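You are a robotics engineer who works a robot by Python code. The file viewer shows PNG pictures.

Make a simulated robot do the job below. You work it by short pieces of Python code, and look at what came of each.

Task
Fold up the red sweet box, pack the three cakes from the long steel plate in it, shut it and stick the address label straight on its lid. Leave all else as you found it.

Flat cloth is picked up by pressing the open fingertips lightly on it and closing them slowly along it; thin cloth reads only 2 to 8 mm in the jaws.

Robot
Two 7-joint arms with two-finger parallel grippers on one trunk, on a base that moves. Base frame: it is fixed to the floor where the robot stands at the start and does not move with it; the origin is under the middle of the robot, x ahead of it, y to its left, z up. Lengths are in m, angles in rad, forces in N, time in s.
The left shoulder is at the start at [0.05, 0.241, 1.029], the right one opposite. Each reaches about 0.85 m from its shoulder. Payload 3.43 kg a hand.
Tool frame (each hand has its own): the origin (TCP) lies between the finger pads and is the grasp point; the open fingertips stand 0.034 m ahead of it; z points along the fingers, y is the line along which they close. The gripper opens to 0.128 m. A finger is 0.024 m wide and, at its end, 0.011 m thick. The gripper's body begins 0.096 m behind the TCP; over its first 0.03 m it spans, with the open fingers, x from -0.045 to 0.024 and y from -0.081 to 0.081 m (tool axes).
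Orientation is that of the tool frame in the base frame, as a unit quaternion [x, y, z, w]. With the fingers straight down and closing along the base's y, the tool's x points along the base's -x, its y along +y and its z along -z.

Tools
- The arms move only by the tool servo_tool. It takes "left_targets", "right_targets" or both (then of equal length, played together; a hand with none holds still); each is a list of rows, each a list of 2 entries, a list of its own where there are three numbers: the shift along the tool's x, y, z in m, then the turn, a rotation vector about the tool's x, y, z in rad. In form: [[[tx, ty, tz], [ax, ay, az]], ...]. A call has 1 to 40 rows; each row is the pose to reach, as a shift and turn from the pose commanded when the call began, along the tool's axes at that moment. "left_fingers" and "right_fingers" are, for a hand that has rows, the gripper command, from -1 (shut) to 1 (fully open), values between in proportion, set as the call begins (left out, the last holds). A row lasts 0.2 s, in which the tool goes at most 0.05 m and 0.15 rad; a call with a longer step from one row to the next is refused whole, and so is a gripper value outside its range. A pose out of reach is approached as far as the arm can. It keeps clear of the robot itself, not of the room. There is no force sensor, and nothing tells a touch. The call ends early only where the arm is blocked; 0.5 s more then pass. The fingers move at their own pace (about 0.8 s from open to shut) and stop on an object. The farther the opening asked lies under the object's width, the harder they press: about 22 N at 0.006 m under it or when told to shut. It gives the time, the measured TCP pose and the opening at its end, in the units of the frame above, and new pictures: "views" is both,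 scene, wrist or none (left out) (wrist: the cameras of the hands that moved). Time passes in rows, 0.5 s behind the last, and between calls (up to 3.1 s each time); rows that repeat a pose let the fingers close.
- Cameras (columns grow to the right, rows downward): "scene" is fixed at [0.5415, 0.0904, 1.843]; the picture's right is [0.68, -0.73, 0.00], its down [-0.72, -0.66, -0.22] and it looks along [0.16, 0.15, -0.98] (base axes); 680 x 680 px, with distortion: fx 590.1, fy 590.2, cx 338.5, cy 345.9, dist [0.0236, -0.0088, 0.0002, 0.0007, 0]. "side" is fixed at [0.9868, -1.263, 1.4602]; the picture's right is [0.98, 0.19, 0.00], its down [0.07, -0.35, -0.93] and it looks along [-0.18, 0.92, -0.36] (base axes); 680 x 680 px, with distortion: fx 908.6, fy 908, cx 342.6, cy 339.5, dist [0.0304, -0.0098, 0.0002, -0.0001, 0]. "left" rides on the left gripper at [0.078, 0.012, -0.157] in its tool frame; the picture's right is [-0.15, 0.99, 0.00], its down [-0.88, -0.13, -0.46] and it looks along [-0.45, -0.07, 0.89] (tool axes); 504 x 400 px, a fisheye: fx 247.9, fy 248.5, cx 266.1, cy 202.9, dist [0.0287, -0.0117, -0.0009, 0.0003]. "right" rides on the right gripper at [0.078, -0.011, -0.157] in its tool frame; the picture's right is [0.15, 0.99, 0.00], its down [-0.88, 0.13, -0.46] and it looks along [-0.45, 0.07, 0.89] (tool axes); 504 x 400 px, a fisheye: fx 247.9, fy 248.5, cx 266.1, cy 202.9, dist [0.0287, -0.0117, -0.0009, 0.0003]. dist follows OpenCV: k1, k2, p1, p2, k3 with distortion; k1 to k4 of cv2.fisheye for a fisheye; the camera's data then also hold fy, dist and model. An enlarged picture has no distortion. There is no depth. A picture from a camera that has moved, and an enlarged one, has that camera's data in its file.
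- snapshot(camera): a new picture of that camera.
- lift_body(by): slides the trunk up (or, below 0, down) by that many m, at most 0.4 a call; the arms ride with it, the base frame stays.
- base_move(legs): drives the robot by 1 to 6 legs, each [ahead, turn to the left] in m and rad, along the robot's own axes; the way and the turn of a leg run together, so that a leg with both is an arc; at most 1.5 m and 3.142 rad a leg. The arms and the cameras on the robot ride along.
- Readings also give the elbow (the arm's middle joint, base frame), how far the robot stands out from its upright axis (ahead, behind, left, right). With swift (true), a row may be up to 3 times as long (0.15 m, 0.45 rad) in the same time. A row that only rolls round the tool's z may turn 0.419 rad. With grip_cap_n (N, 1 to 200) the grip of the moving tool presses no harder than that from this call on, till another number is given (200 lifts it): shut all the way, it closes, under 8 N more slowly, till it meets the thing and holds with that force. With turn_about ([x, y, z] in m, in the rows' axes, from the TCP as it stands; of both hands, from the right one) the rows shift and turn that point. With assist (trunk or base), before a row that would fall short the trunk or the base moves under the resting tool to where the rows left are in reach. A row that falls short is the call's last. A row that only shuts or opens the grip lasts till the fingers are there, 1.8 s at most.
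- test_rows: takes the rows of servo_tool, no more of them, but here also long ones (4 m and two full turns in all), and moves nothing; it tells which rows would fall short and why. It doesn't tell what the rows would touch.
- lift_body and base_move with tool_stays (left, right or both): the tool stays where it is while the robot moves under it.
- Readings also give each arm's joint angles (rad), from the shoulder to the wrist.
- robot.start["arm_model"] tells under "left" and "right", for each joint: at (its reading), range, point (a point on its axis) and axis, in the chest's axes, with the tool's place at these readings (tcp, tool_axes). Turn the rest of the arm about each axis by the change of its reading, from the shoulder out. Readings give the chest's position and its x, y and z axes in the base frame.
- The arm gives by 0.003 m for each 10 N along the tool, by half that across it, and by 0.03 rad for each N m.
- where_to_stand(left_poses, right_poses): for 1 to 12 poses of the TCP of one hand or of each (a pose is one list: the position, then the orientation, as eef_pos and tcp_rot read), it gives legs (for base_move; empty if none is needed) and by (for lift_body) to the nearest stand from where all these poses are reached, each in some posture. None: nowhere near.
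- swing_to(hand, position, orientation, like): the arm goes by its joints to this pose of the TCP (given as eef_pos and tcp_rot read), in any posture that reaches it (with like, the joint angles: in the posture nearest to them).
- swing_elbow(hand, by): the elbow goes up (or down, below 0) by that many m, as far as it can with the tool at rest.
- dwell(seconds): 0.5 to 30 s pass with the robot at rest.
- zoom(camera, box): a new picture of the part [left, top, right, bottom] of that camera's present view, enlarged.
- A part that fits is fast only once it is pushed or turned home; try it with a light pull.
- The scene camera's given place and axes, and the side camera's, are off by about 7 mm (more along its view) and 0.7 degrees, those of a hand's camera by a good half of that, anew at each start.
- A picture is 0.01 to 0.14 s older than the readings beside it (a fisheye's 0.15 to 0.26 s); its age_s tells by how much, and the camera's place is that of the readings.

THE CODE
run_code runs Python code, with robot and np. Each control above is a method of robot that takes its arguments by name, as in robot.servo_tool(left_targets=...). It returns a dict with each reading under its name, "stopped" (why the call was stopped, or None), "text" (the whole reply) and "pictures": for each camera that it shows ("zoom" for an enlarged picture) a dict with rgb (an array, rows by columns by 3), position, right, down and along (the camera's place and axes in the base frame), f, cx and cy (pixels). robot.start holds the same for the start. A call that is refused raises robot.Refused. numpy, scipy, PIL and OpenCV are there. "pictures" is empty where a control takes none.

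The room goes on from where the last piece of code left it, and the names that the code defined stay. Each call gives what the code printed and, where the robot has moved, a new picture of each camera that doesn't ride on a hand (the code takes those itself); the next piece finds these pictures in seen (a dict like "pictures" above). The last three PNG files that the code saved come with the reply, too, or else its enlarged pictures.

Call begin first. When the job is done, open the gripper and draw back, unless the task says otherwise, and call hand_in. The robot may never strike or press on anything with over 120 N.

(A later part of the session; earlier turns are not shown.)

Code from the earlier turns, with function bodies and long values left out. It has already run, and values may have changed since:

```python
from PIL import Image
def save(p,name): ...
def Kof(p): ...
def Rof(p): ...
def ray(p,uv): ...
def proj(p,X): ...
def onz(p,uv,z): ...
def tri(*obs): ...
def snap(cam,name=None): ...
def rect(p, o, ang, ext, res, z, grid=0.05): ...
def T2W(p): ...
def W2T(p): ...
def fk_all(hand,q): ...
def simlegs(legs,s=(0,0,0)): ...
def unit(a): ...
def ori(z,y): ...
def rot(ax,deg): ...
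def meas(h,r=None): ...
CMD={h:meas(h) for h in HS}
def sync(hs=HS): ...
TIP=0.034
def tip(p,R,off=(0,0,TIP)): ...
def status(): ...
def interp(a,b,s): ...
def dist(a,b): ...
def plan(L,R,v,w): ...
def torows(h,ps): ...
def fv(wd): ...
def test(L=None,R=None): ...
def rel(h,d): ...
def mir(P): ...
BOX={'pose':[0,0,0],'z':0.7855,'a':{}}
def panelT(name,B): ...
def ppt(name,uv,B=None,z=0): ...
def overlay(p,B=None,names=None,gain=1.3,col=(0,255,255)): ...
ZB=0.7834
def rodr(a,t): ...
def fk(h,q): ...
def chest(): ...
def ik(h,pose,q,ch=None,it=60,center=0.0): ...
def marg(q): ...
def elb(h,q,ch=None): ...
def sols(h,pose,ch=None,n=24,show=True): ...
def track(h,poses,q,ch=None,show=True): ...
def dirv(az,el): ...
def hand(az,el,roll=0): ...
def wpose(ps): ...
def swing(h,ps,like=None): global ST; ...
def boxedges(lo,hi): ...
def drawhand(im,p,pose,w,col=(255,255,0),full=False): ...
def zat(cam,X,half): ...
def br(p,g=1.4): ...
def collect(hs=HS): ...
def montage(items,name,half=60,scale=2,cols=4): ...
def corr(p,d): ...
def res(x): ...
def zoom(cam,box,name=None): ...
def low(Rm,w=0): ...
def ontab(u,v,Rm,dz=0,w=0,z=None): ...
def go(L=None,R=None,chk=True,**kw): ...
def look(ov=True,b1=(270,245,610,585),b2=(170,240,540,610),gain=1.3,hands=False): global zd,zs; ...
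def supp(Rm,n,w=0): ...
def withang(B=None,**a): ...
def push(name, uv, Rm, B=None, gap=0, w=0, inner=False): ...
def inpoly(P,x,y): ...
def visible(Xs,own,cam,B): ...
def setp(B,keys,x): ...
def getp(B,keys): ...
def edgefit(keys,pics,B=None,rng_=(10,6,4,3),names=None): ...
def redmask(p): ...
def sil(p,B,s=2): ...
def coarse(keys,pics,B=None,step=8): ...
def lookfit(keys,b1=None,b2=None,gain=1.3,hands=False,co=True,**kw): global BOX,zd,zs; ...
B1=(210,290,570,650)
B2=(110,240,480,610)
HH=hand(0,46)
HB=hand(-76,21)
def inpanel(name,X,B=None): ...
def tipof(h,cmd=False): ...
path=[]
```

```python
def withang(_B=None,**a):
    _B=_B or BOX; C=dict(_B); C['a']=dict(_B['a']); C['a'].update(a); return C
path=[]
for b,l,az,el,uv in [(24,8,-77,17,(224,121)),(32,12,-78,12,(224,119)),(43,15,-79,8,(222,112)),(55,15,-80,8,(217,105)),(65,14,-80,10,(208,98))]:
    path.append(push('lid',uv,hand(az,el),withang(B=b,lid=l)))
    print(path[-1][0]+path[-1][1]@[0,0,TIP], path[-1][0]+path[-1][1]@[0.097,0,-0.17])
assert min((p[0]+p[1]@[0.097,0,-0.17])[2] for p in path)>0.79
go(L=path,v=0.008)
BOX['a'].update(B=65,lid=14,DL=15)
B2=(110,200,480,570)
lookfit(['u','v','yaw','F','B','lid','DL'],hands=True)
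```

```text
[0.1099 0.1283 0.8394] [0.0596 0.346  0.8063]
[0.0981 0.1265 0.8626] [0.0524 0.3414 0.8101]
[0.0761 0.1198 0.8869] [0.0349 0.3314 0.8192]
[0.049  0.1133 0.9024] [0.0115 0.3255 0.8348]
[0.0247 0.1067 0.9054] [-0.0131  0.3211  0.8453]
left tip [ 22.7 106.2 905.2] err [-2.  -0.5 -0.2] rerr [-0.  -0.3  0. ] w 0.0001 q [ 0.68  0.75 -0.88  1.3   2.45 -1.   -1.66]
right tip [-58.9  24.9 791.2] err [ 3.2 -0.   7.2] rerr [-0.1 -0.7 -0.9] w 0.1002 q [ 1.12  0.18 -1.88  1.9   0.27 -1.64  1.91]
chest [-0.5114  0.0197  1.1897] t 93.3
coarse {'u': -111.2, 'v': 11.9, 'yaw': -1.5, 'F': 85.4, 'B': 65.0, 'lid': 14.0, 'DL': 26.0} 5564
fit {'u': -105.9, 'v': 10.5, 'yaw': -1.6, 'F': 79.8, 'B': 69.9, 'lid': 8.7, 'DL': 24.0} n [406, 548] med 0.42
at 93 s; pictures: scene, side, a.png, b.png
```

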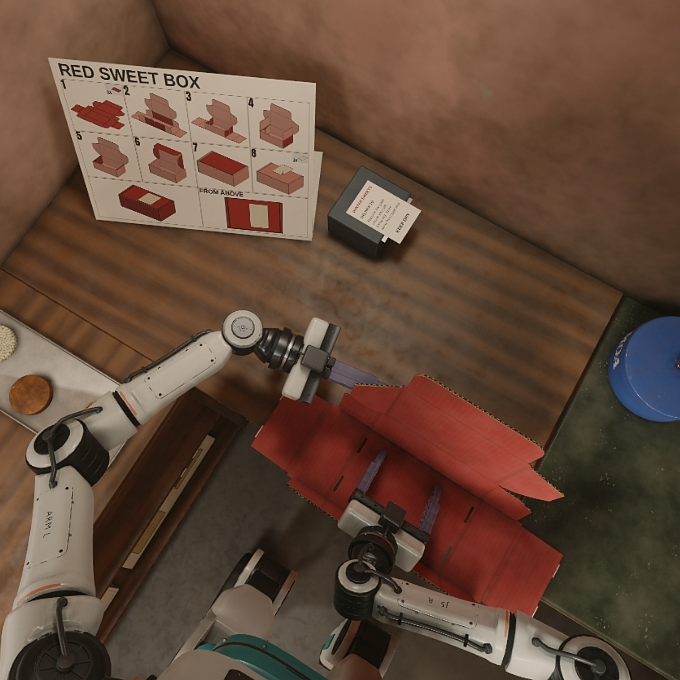

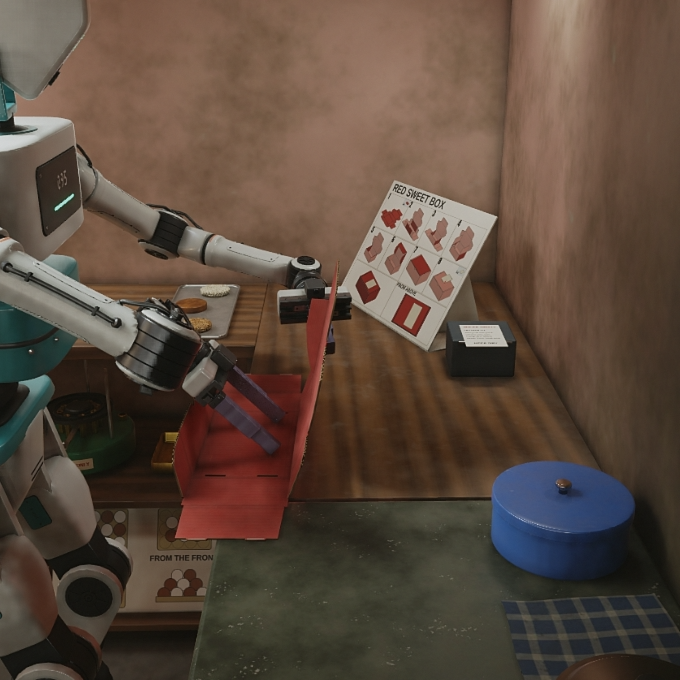

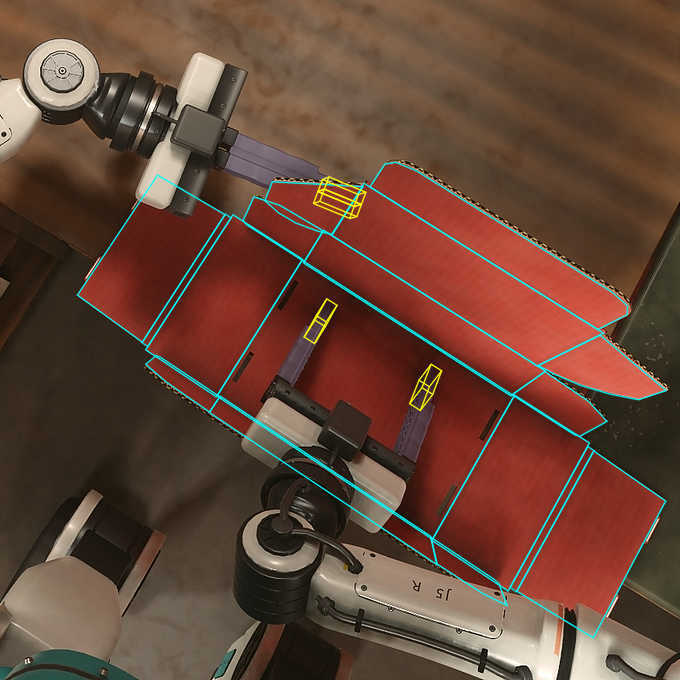

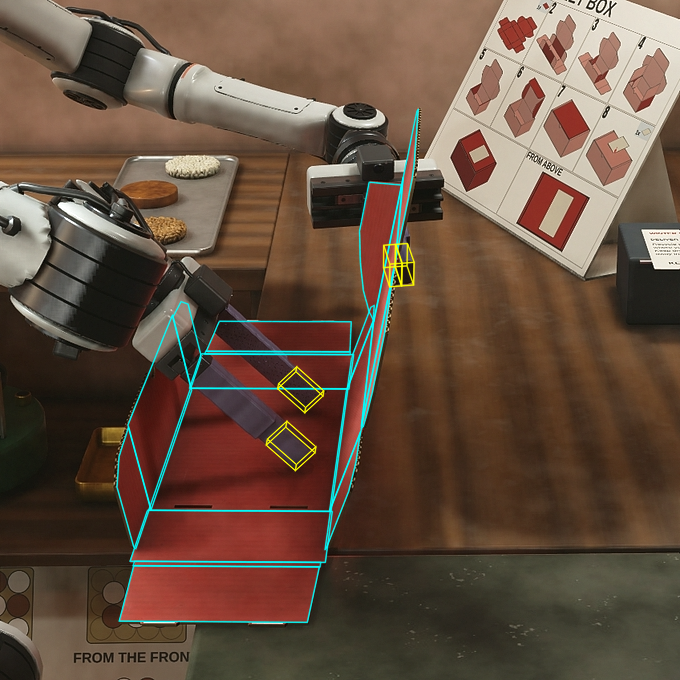

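```python
print(inpanel('lid',tipof('left')))
path=[]
for b,l,az,el,uv in [(78,8,-82,12,(200,92)),(86,6,-84,16,(188,86)),(95,5,-85,20,(176,82)),(104,3,-85,25,(168,80)),(112,2,-85,28,(166,80)),(120,2,-85,30,(166,80))]:
    path.append(push('lid',uv,hand(az,el),withang(B=b,lid=l)))
    print(path[-1][0]+path[-1][1]@[0,0,TIP], path[-1][0]+path[-1][1]@[0.097,0,-0.17])
assert min((p[0]+p[1]@[0.097,0,-0.17])[2] for p in path)>0.79
go(L=path,v=0.008)
BOX['a'].update(B=120,lid=2,DL=10)
lookfit(['u','v','yaw','B','lid','DL'],hands=True)
```

```text
[206.0024  99.2786 -16.2719]
[0.0009 0.0996 0.9054] [-0.0297  0.3171  0.853 ]
[-0.0142  0.094   0.8962] [-0.0375  0.3156  0.8592]
[-0.0283  0.0904  0.8855] [-0.0479  0.3144  0.8641]
[-0.0403  0.0887  0.8769] [-0.06    0.3137  0.8752]
[-0.0517  0.089   0.8729] [-0.0713  0.3138  0.883 ]
[-0.0637  0.0893  0.8692] [-0.0833  0.3136  0.8872]
left tip [-66.5  88.8 868.3] err [-2.8 -0.5 -0.9] rerr [-0.2 -0.3  0.4] w 0.0001 q [ 0.77  0.95 -1.12  1.74  2.08 -0.8  -1.25]
right tip [-59.6  25.2 791.5] err [2.5 0.2 7.5] rerr [ 0.1 -0.8 -0.4] w 0.1002 q [ 1.12  0.18 -1.87  1.91  0.27 -1.64  1.91]
chest [-0.5102  0.019   1.188 ] t 96.8
coarse {'u': -105.9, 'v': 11.5, 'yaw': -1.1, 'B': 120.0, 'lid': 3.0, 'DL': 16.0} 4478
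fit {'u': -106.2, 'v': 10.9, 'yaw': -1.2, 'B': 119.0, 'lid': 4.1, 'DL': 15.7} n [341, 382] med 0.42
at 97 s; pictures: scene, side, a.png, b.png
```

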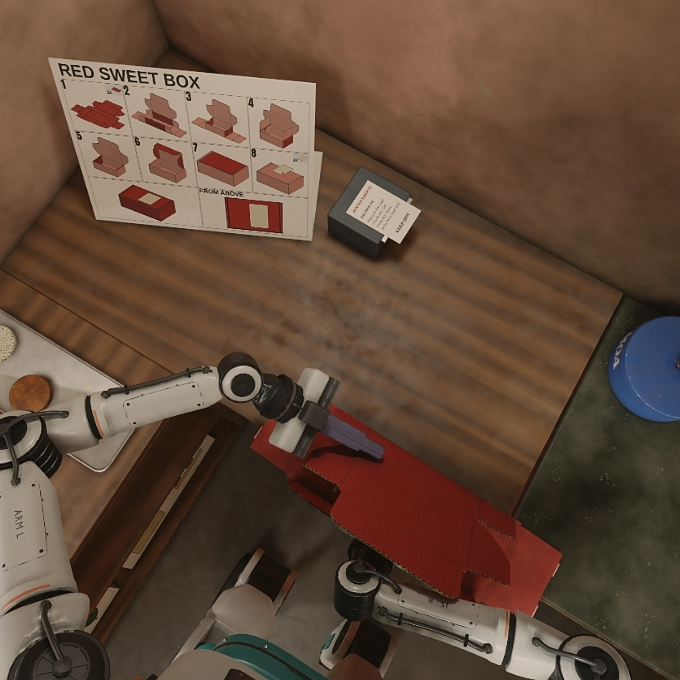

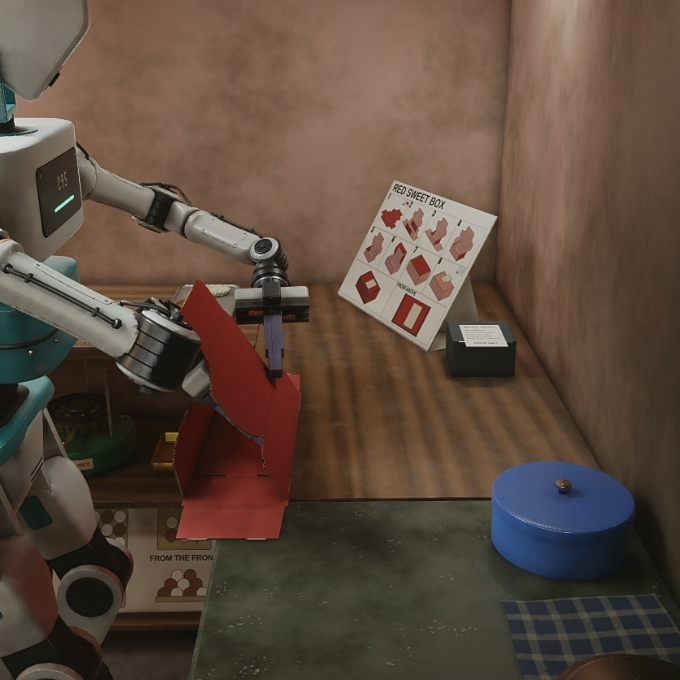

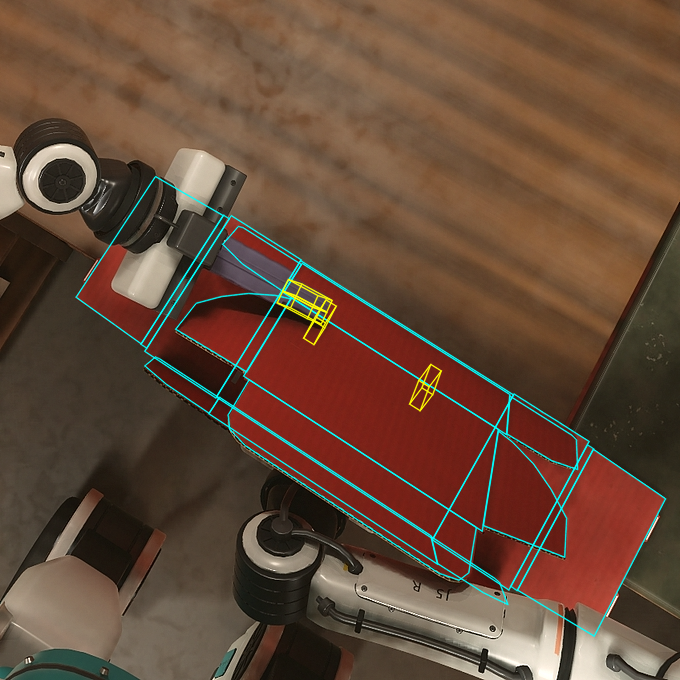

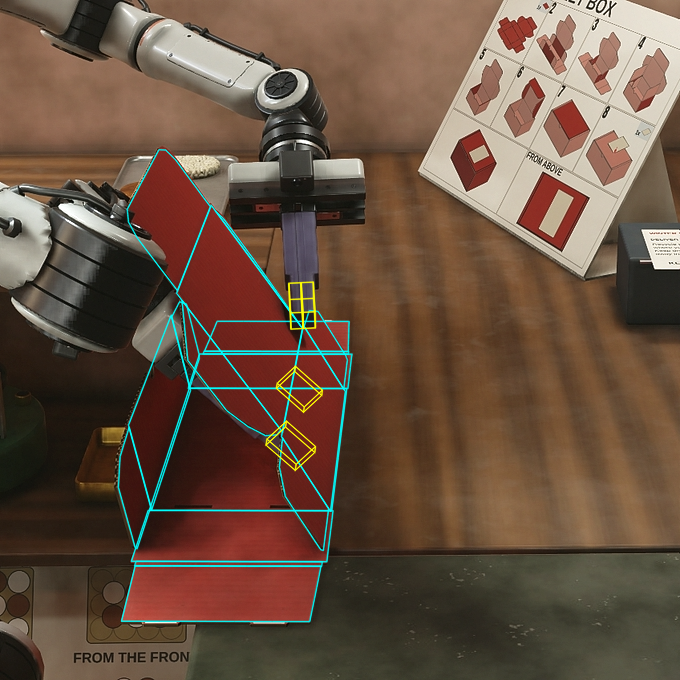

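```python
HB=hand(-85,30)
go(L=[push('lid',(164,80),HB,withang(B=b,lid=1)) for b in (125,130)],v=0.005)
ST=robot.dwell(seconds=3)
BOX['a'].update(B=128,lid=1); 
zs=zoom('scene',B1); zd=zoom('side',B2); BOX=edgefit(['u','v','yaw','B','lid','DL'],[zs,zd]); Image.fromarray(overlay(zd)).save('c.png')
go(L=[push('lid',(164,80),HB,withang(B=b,lid=0)) for b in (120,110,100,90,80)]+[push('lid',(164,80),HB,withang(B=75,lid=0),gap=0.01)],v=0.012)
ST=robot.dwell(seconds=2)
BOX['a'].update(B=88,lid=0)
lookfit(['u','v','yaw','F','B','lid','DL'],hands=True)
```

```text
left tip [-75.4  89.8 862.4] err [ 1.9 -0.5  1.8] rerr [-0.4 -0.8  0.6] w 0.0001 q [ 0.73  0.98 -1.12  1.78  2.08 -0.77 -1.27]
right tip [-61.4  26.1 791.4] err [0.6 1.1 7.4] rerr [-0.  -1.  -0.3] w 0.1003 q [ 1.12  0.18 -1.88  1.91  0.26 -1.64  1.91]
chest [-0.5103  0.0189  1.188 ] t 97.9
fit {'u': -107.1, 'v': 11.4, 'yaw': -0.6, 'B': 126.4, 'lid': 3.5, 'DL': 9.8} n [270, 273] med 0.42
left tip [ 10.7  88.9 862.2] err [-1.8 -1.1 -0.9] rerr [-0.1 -0.1 -0.2] w 0.0001 q [ 0.88  0.75 -1.1   1.38  2.12 -0.97 -1.35]
right tip [-61.4  26.1 791.4] err [0.6 1.2 7.4] rerr [-0.1 -0.5 -0.4] w 0.1003 q [ 1.12  0.18 -1.87  1.91  0.27 -1.64  1.9 ]
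chest [-0.5105  0.0191  1.188 ] t 104.5
coarse {'u': -107.1, 'v': 12.4, 'yaw': -0.6, 'F': 80.8, 'B': 96.0, 'lid': 2.0, 'DL': 9.8} 4889
fit {'u': -107.5, 'v': 11.7, 'yaw': -0.6, 'F': 79.8, 'B': 95.0, 'lid': 3.0, 'DL': 6.9} n [364, 357] med 0.42
at 106 s; pictures: scene, side, c.png, a.png, b.png
```

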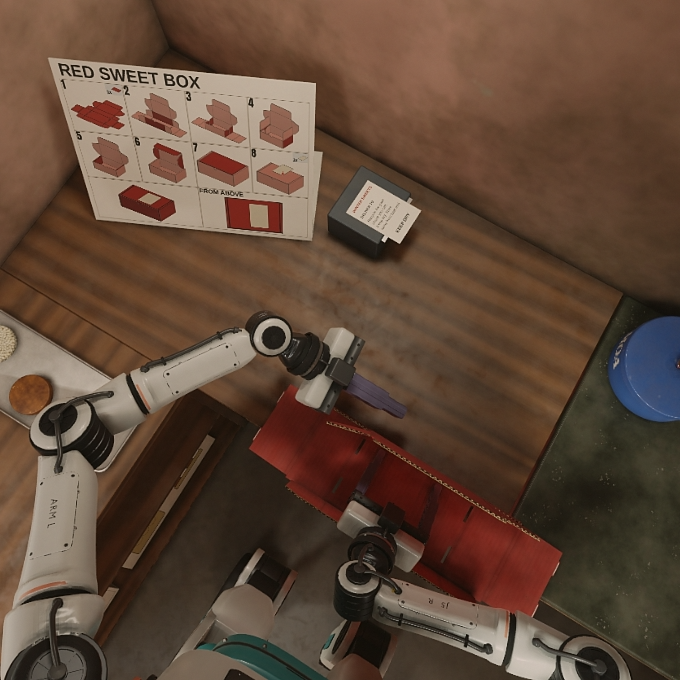

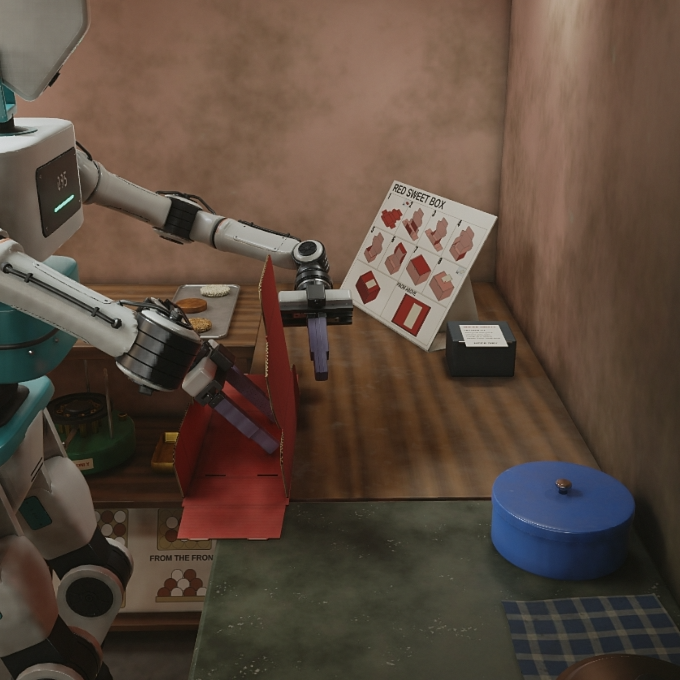

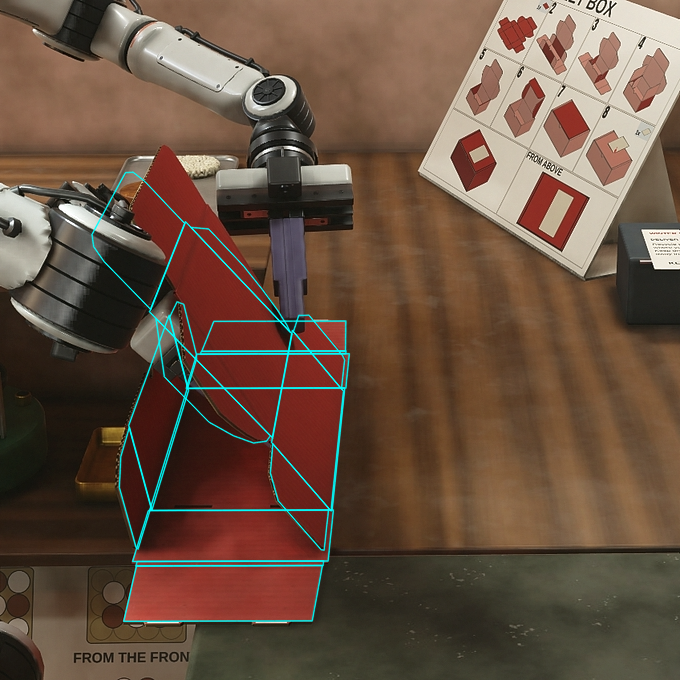

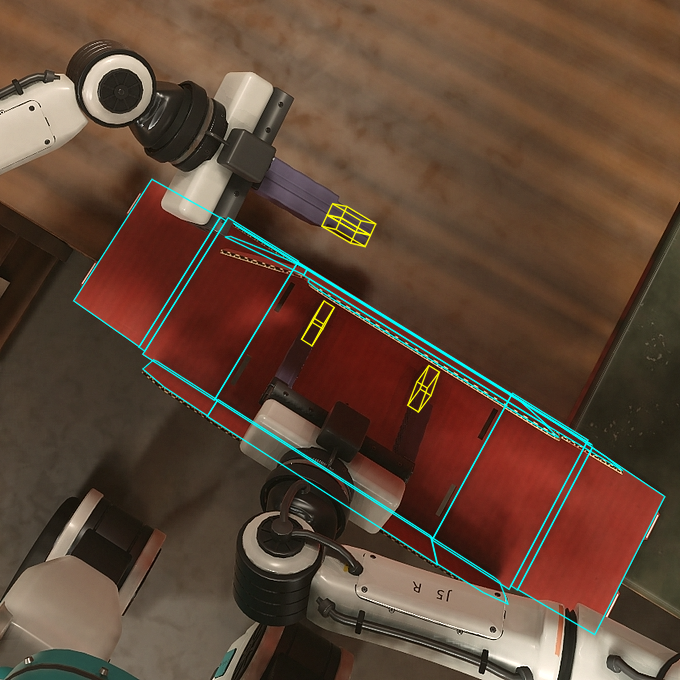

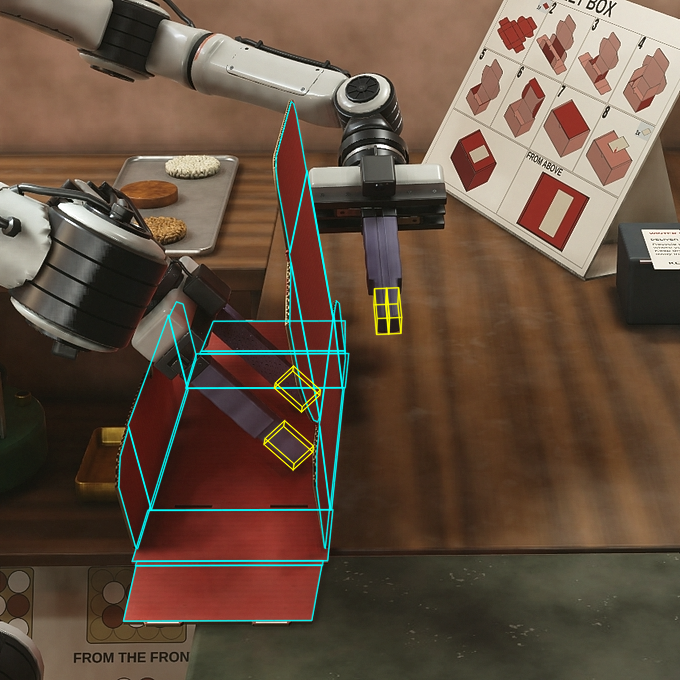

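```python
def BF(B=None):
    Rp,t=panelT('base',B or BOX); return Rp,t
def bpt(p,B=None):
    Rp,t=BF(B); return t+Rp@np.array(p,float)/1000
def bR(Rm,B=None): return BF(B)[0]@Rm
def forkpose(C1,C2,vt,az=-87,el=5):
    C1=np.array(C1,float);C2=np.array(C2,float); m=(C1+C2)/2; d=unit(C1-C2)   # +y toward back/low finger
    return tip(bpt([m[0],vt,m[1]]),bR(ori(dirv(az,el),[d[0],0,d[1]])))
def forkat(lam,bb=90,D=101):
    t=np.radians(bb); db=np.array([np.cos(t),np.sin(t)]); nb=np.array([np.sin(t),-np.cos(t)])
    H0=np.array([74,-1.4]); C1=H0+db*56+nb*16; Hh=H0+db*77.5
    a=np.radians(bb-lam); dl=np.array([np.cos(a),np.sin(a)]); nl=np.array([-np.sin(a),np.cos(a)])
    o=Hh+nl*14-C1; r=-(o@dl)+np.sqrt((o@dl)**2-o@o+D*D)
    return C1,Hh+nl*14+dl*r
C1a=np.array([100,66]);C2a=C1a+101*np.array([-np.sin(np.radians(50)),np.cos(np.radians(50))])
app=[forkpose(C1a,C2a,200),forkpose(C1a,C2a,75)]
seq=[forkpose(*forkat(l),75) for l in (-10,0,15,30,45,55)]
for l in (-10,0,15,30,45,55): print(l,forkat(l))
for p in app+seq: print(p[0],p[1][:,0],'cam',p[0]+p[1]@[0.097,0,-0.17])
test(L=[tip([0.02,0.22,0.89],HB)]+app+seq)
```

```text
-10 (array([90. , 54.6]), array([ 47.4256, 146.1883]))
0 (array([90. , 54.6]), array([ 60.    , 151.0417]))
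15 (array([90. , 54.6]), array([ 80.6929, 155.1703]))
30 (array([90. , 54.6]), array([103.231 , 154.7296]))
45 (array([90. , 54.6]), array([126.77 , 148.669]))
55 (array([90. , 54.6]), array([142.2918, 141.0093]))
[-0.0455  0.2449  0.8848] [-0.642   0.0402 -0.7656] cam [-0.1149  0.418   0.8254]
[-0.0468  0.1199  0.8848] [-0.642   0.0402 -0.7656] cam [-0.1162  0.293   0.8254]
[-0.0394  0.1198  0.8868] [-0.9068 -0.001  -0.4215] cam [-0.1345  0.289   0.8607]
[-0.0332  0.1198  0.8892] [-0.9548 -0.0139 -0.2969] cam [-0.1328  0.2876  0.8752]
[-0.0228  0.1197  0.8912] [-0.9952 -0.0335 -0.0921] cam [-0.1264  0.2856  0.8971]
[-0.0115  0.1195  0.891 ] [-0.99   -0.0528  0.1307] cam [-0.1146  0.2836  0.9185]
[0.0002 0.1194 0.888 ] [-0.9292 -0.0706  0.3629] cam [-0.097   0.2818  0.938 ]
[0.008  0.1193 0.8842] [-0.853  -0.0808  0.5156] cam [-0.0818  0.2807  0.949 ]
every row is in reach
at 106 s; pictures: scene, side
```

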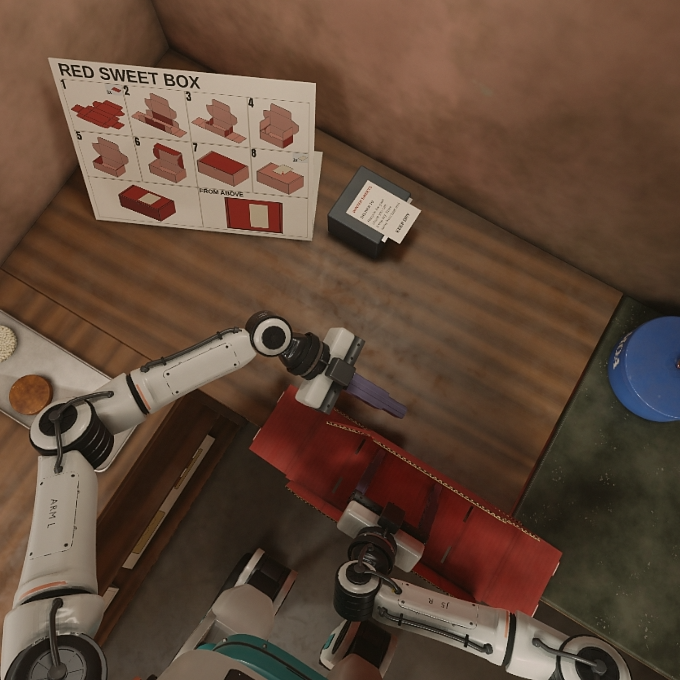

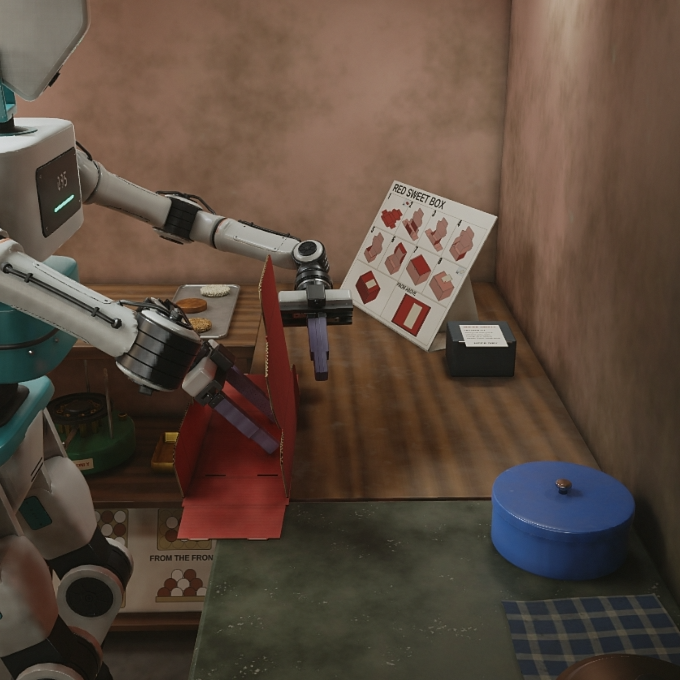

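```python
go(L=[tip([0.02,0.22,0.89],HB),app[0]],v=0.025,quiet=True)
go(lw=0.09,quiet=True)
go(L=app[1],v=0.015)
lookfit(['B','lid','DL'],hands=True,co=False)
snap('left','c.png');
```

```text
left tip [-47.4  85.1 880.4] err [-2.  -0.9 -1.4] rerr [ 0.2 -0.3 -0.4] w 0.0905 q [ 0.5   0.7  -0.77  1.34  2.42 -1.14 -1.06]
right tip [-61.4  26.2 791.4] err [0.6 1.3 7.4] rerr [-0.1 -0.5 -0.4] w 0.1003 q [ 1.12  0.18 -1.87  1.91  0.27 -1.64  1.9 ]
chest [-0.5112  0.0194  1.1884] t 112.9
fit {'B': 95.1, 'lid': 2.9, 'DL': 12.1} n [355, 362] med 0.5
at 113 s; pictures: scene, side, a.png, b.png, c.png
```

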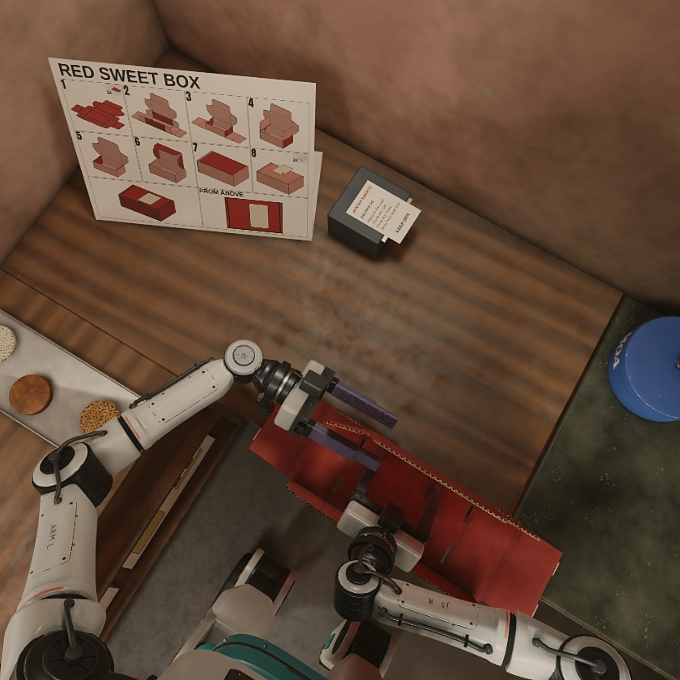

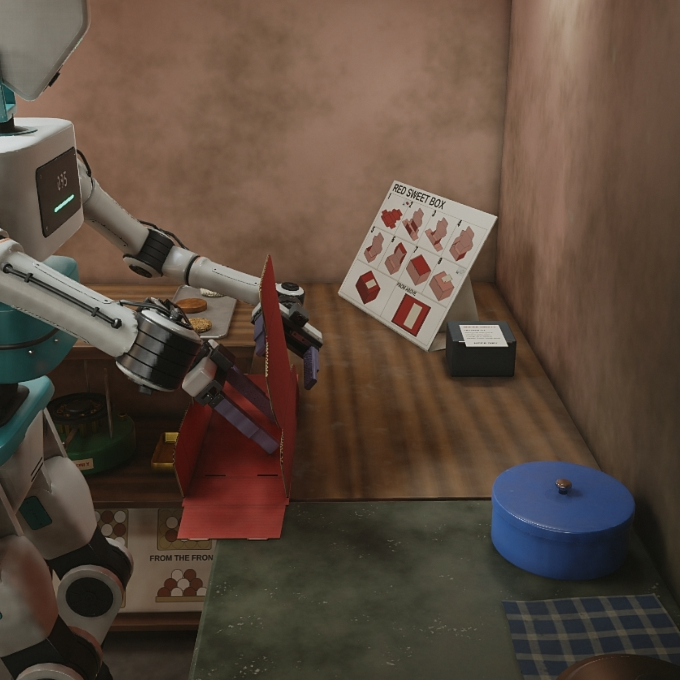

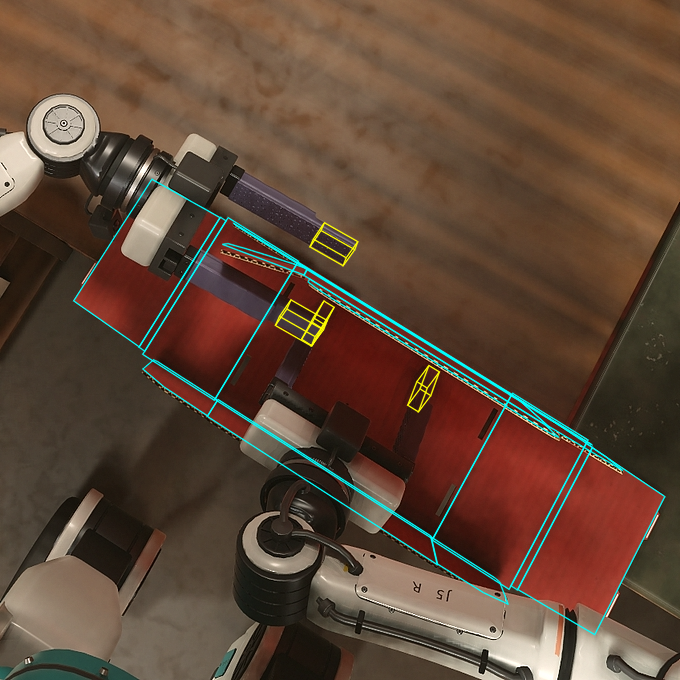

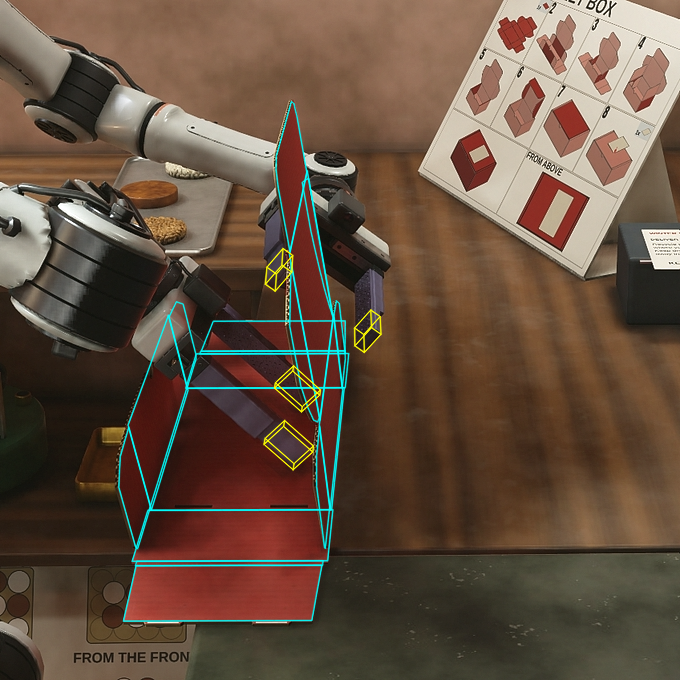

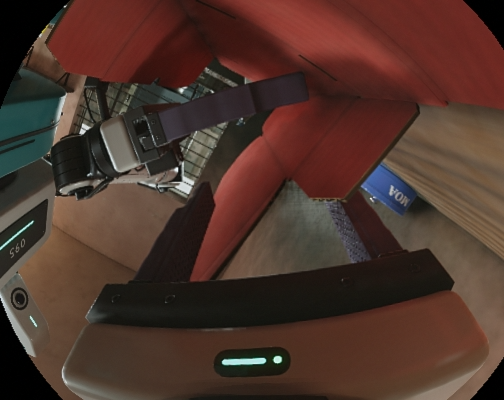

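```python
go(L=seq[:3],v=0.01,w=0.06)
go(L=seq[3],v=0.01,w=0.06)
BOX['a'].update(B=90,lid=-28,DL=0)
lookfit(['u','v','yaw','B','lid','DL'],hands=True)
```

```text
left tip [-20.9  86.  884.6] err [ 0.6  0.2 -3.7] rerr [ 0.3 -0.8 -0.3] w 0.0914 q [ 0.62  0.68 -0.88  1.23  2.5  -1.16 -0.33]
right tip [-61.5  26.4 791.5] err [0.5 1.5 7.5] rerr [-0.  -0.7  0. ] w 0.1003 q [ 1.12  0.18 -1.87  1.92  0.27 -1.64  1.9 ]
chest [-0.5109  0.0195  1.1879] t 116.3
left tip [ -9.4  86.8 883.9] err [ 0.7  1.1 -4.1] rerr [ 0.5 -1.3 -0.4] w 0.0915 q [ 0.65  0.65 -0.88  1.18  2.49 -1.18 -0.11]
right tip [-62.7  26.2 791. ] err [-0.7  1.2  7. ] rerr [-0.  -0.4  0.1] w 0.1001 q [ 1.12  0.19 -1.87  1.92  0.28 -1.63  1.9 ]
chest [-0.5106  0.0199  1.1882] t 117.6
coarse {'u': -107.5, 'v': 12.7, 'yaw': 0.1, 'B': 90.0, 'lid': -30.0, 'DL': 2.0} 5760
fit {'u': -109.1, 'v': 11.4, 'yaw': 0.2, 'B': 84.8, 'lid': -22.8, 'DL': 6.4} n [415, 480] med 0.41
at 118 s; pictures: scene, side, a.png, b.png
```

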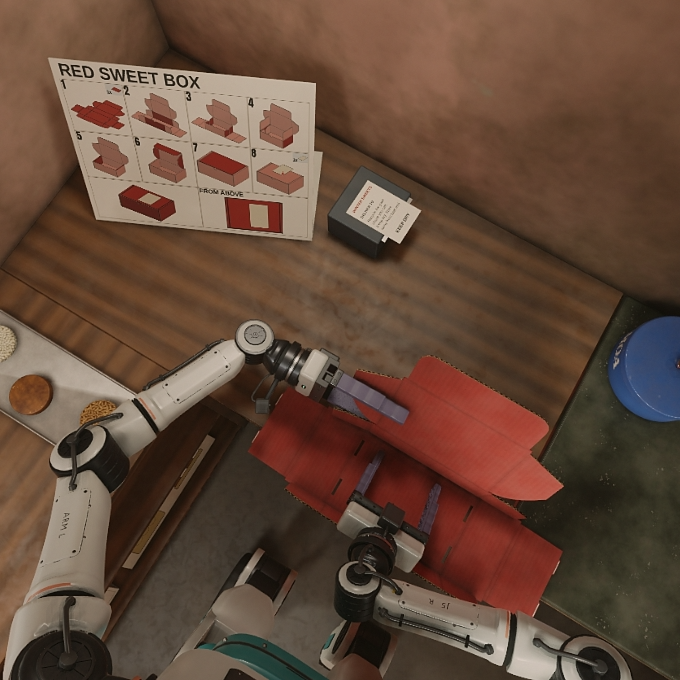

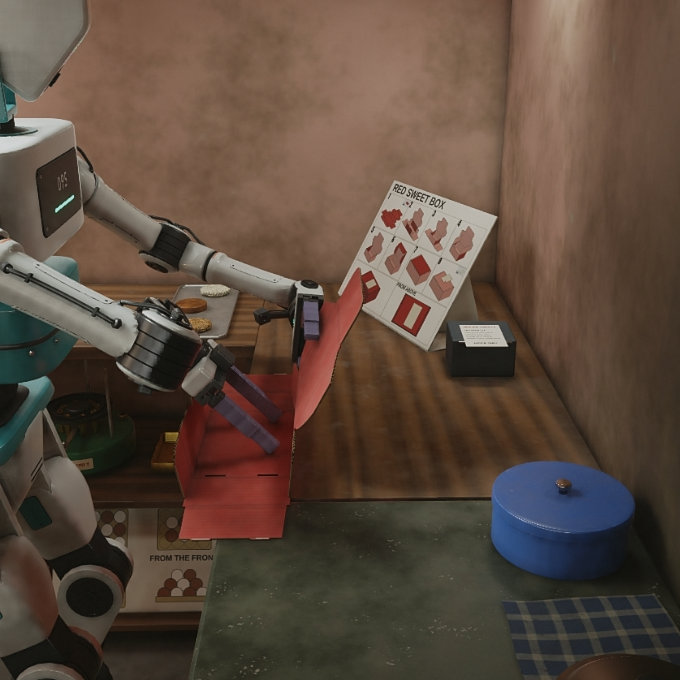

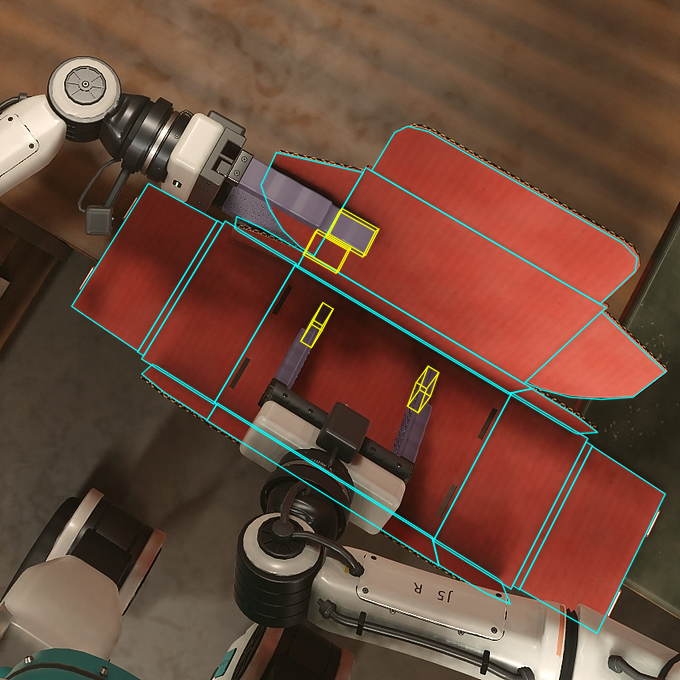

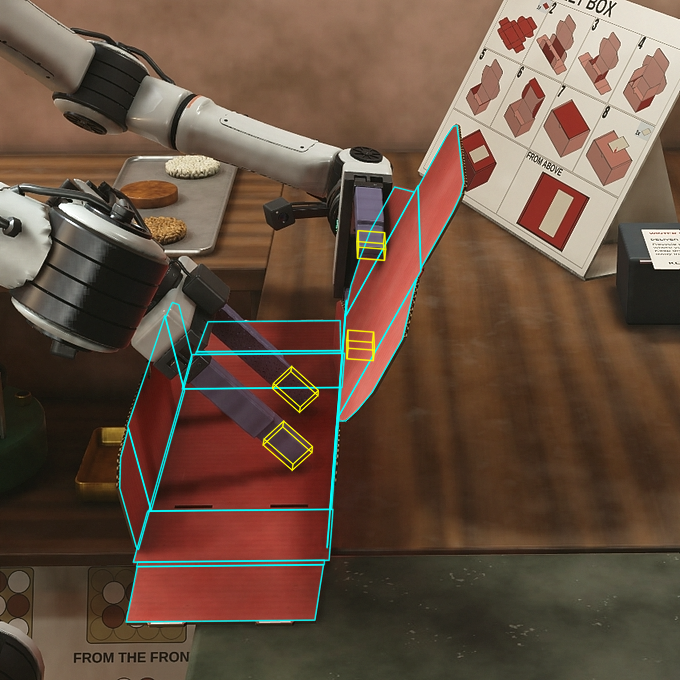

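```python
go(L=[forkpose(*forkat(l),75) for l in (38,44,50)],v=0.008,w=0.05)
BOX['a'].update(B=85,lid=-43,DL=3)
zs=zoom('scene',B1); zd=zoom('side',B2); BOX=edgefit(['u','v','yaw','B','lid','DL'],[zs,zd]); Image.fromarray(overlay(zd)).save('c.png')
go(L=[forkpose(*forkat(l),75) for l in (40,30,15,0,-10)]+[forkpose(C1a,C2a,75)],v=0.012,w=0.08)
BOX['a'].update(B=93,lid=-12,DL=8)
lookfit(['u','v','yaw','B','lid','DL'],hands=True)
```

```text
left tip [  3.8  87.2 878.4] err [ 0.8  0.5 -4.9] rerr [ 0.6 -1.7 -0.4] w 0.0914 q [ 0.66  0.62 -0.87  1.1   2.47 -1.2   0.2 ]
right tip [-64.8  28.  790.5] err [-2.8  3.1  6.5] rerr [ 0.  -0.2  0.1] w 0.1007 q [ 1.12  0.19 -1.87  1.92  0.28 -1.63  1.9 ]
chest [-0.5119  0.0193  1.1881] t 119.6
fit {'u': -110.9, 'v': 10.5, 'yaw': 1.8, 'B': 81.0, 'lid': -39.3, 'DL': 8.6} n [456, 454] med 0.43
left tip [-54.3  85.7 881. ] err [-2.2 -1.6 -0.9] rerr [-0.1 -0.3 -0.3] w 0.0902 q [ 0.36  0.66 -0.59  1.42  2.29 -1.13 -0.99]
right tip [-64.6  28.1 790.4] err [-2.6  3.2  6.4] rerr [-0.  -0.3  0.2] w 0.1007 q [ 1.12  0.18 -1.87  1.92  0.28 -1.64  1.9 ]
chest [-0.5116  0.019   1.1866] t 123.8
coarse {'u': -106.9, 'v': 12.5, 'yaw': 1.1, 'B': 77.0, 'lid': 3.0, 'DL': 32.0} 7661
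fit {'u': -111.0, 'v': 10.2, 'yaw': 1.9, 'B': 91.4, 'lid': -18.8, 'DL': 11.1} n [470, 439] med 0.43
at 124 s; pictures: scene, side, c.png, a.png, b.png
```

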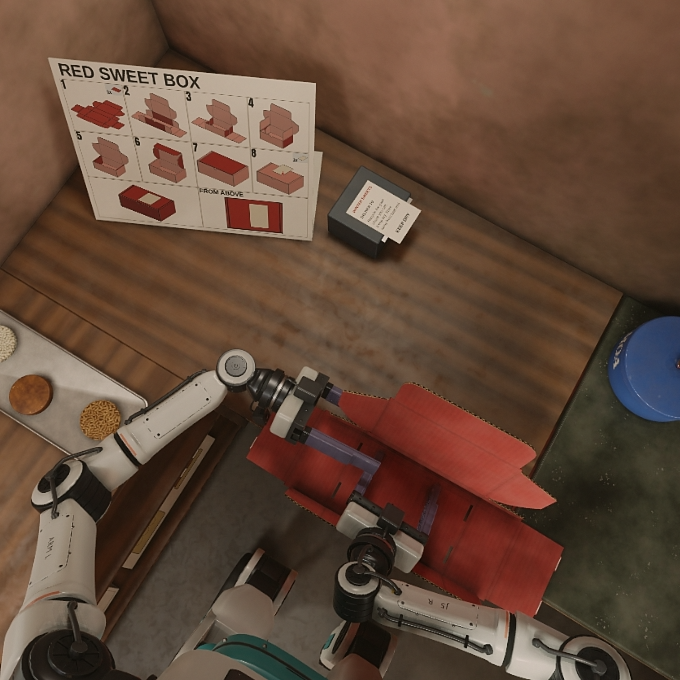

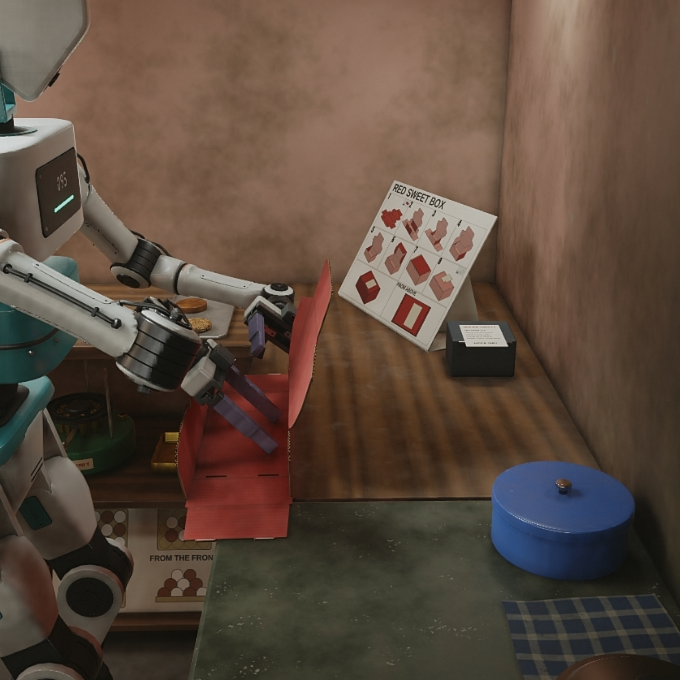

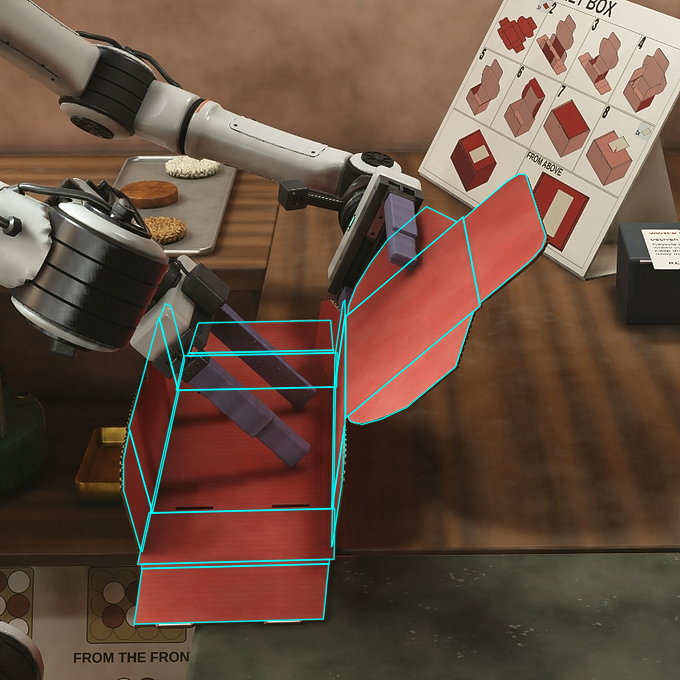

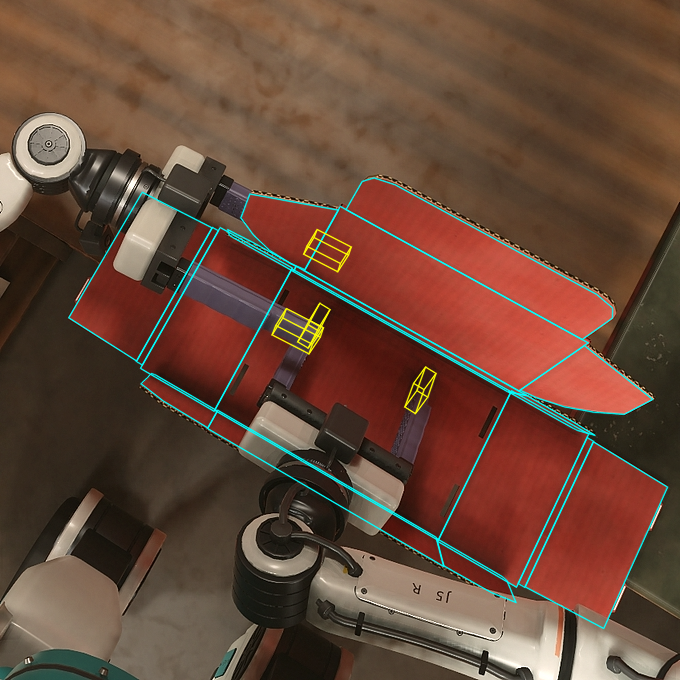

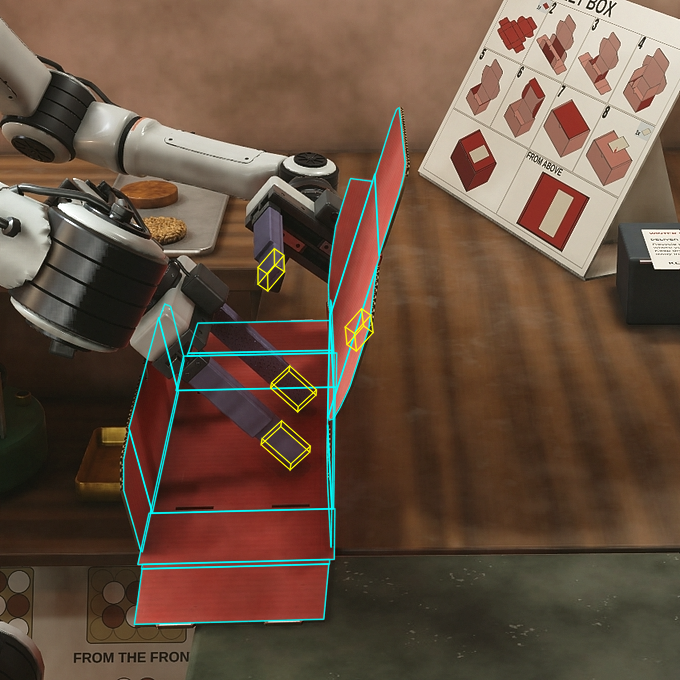

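```python
go(L=forkpose(C1a,C2a,205),v=0.02,quiet=True)
HB=hand(-80,22)
go(L=tip(bpt([40,205,100]),HB),lw=0,v=0.02,quiet=True)
go(L=[push('lid',(170,80),HB,gap=0.015,inner=True)],v=0.02,quiet=True)
go(L=[push('lid',(170,80),HB,withang(B=b,lid=-21),inner=True) for b in (88,80,72,64)],v=0.008)
ST=robot.dwell(seconds=2)
BOX['a'].update(B=64,lid=-22)
zs=zoom('scene',B1); zd=zoom('side',B2); BOX=edgefit(['u','v','yaw','B','lid','DL'],[zs,zd]); Image.fromarray(overlay(zd)).save('c.png')
go(L=[push('lid',(170,80),HB,withang(B=b,lid=-19),inner=True) for b in (75,85,98)],v=0.012,quiet=True)
go(L=tip(bpt([40,205,100]),HB),v=0.025)
BOX['a'].update(B=87,lid=-19)
lookfit(['u','v','yaw','B','lid','DL','F'],co=False)
```

```text
left tip [ -4.2  94.4 873. ] err [-2.   0.6 -1.8] rerr [-0.  -0.2 -0.4] w 0.0 q [ 0.5   0.67 -0.59  1.5   1.9  -1.06 -1.3 ]
right tip [-64.2  28.1 790.4] err [-2.1  3.2  6.4] rerr [-0.  -0.3 -0.1] w 0.1007 q [ 1.12  0.18 -1.87  1.92  0.28 -1.64  1.9 ]
chest [-0.5117  0.0196  1.1866] t 132.7
fit {'u': -110.2, 'v': 10.7, 'yaw': 1.7, 'B': 63.3, 'lid': -19.2, 'DL': 11.1} n [367, 339] med 0.49
left tip [-78.9 215.3 883.8] err [-2.3 -1.4  0.4] rerr [ 0.1 -0.2 -0.3] w 0.0 q [ 0.17  0.99 -0.34  1.64  2.18 -1.16 -1.5 ]
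right tip [-63.9  28.  791.4] err [-1.8  3.1  7.4] rerr [ 0.1 -0.4 -0.1] w 0.1007 q [ 1.12  0.18 -1.88  1.91  0.27 -1.63  1.9 ]
chest [-0.5118  0.0189  1.1899] t 138.7
fit {'u': -110.4, 'v': 10.9, 'yaw': 1.8, 'B': 90.6, 'lid': -22.5, 'DL': 6.7, 'F': 79.7} n [310, 289] med 0.35
at 139 s; pictures: scene, side, c.png, a.png, b.png
```

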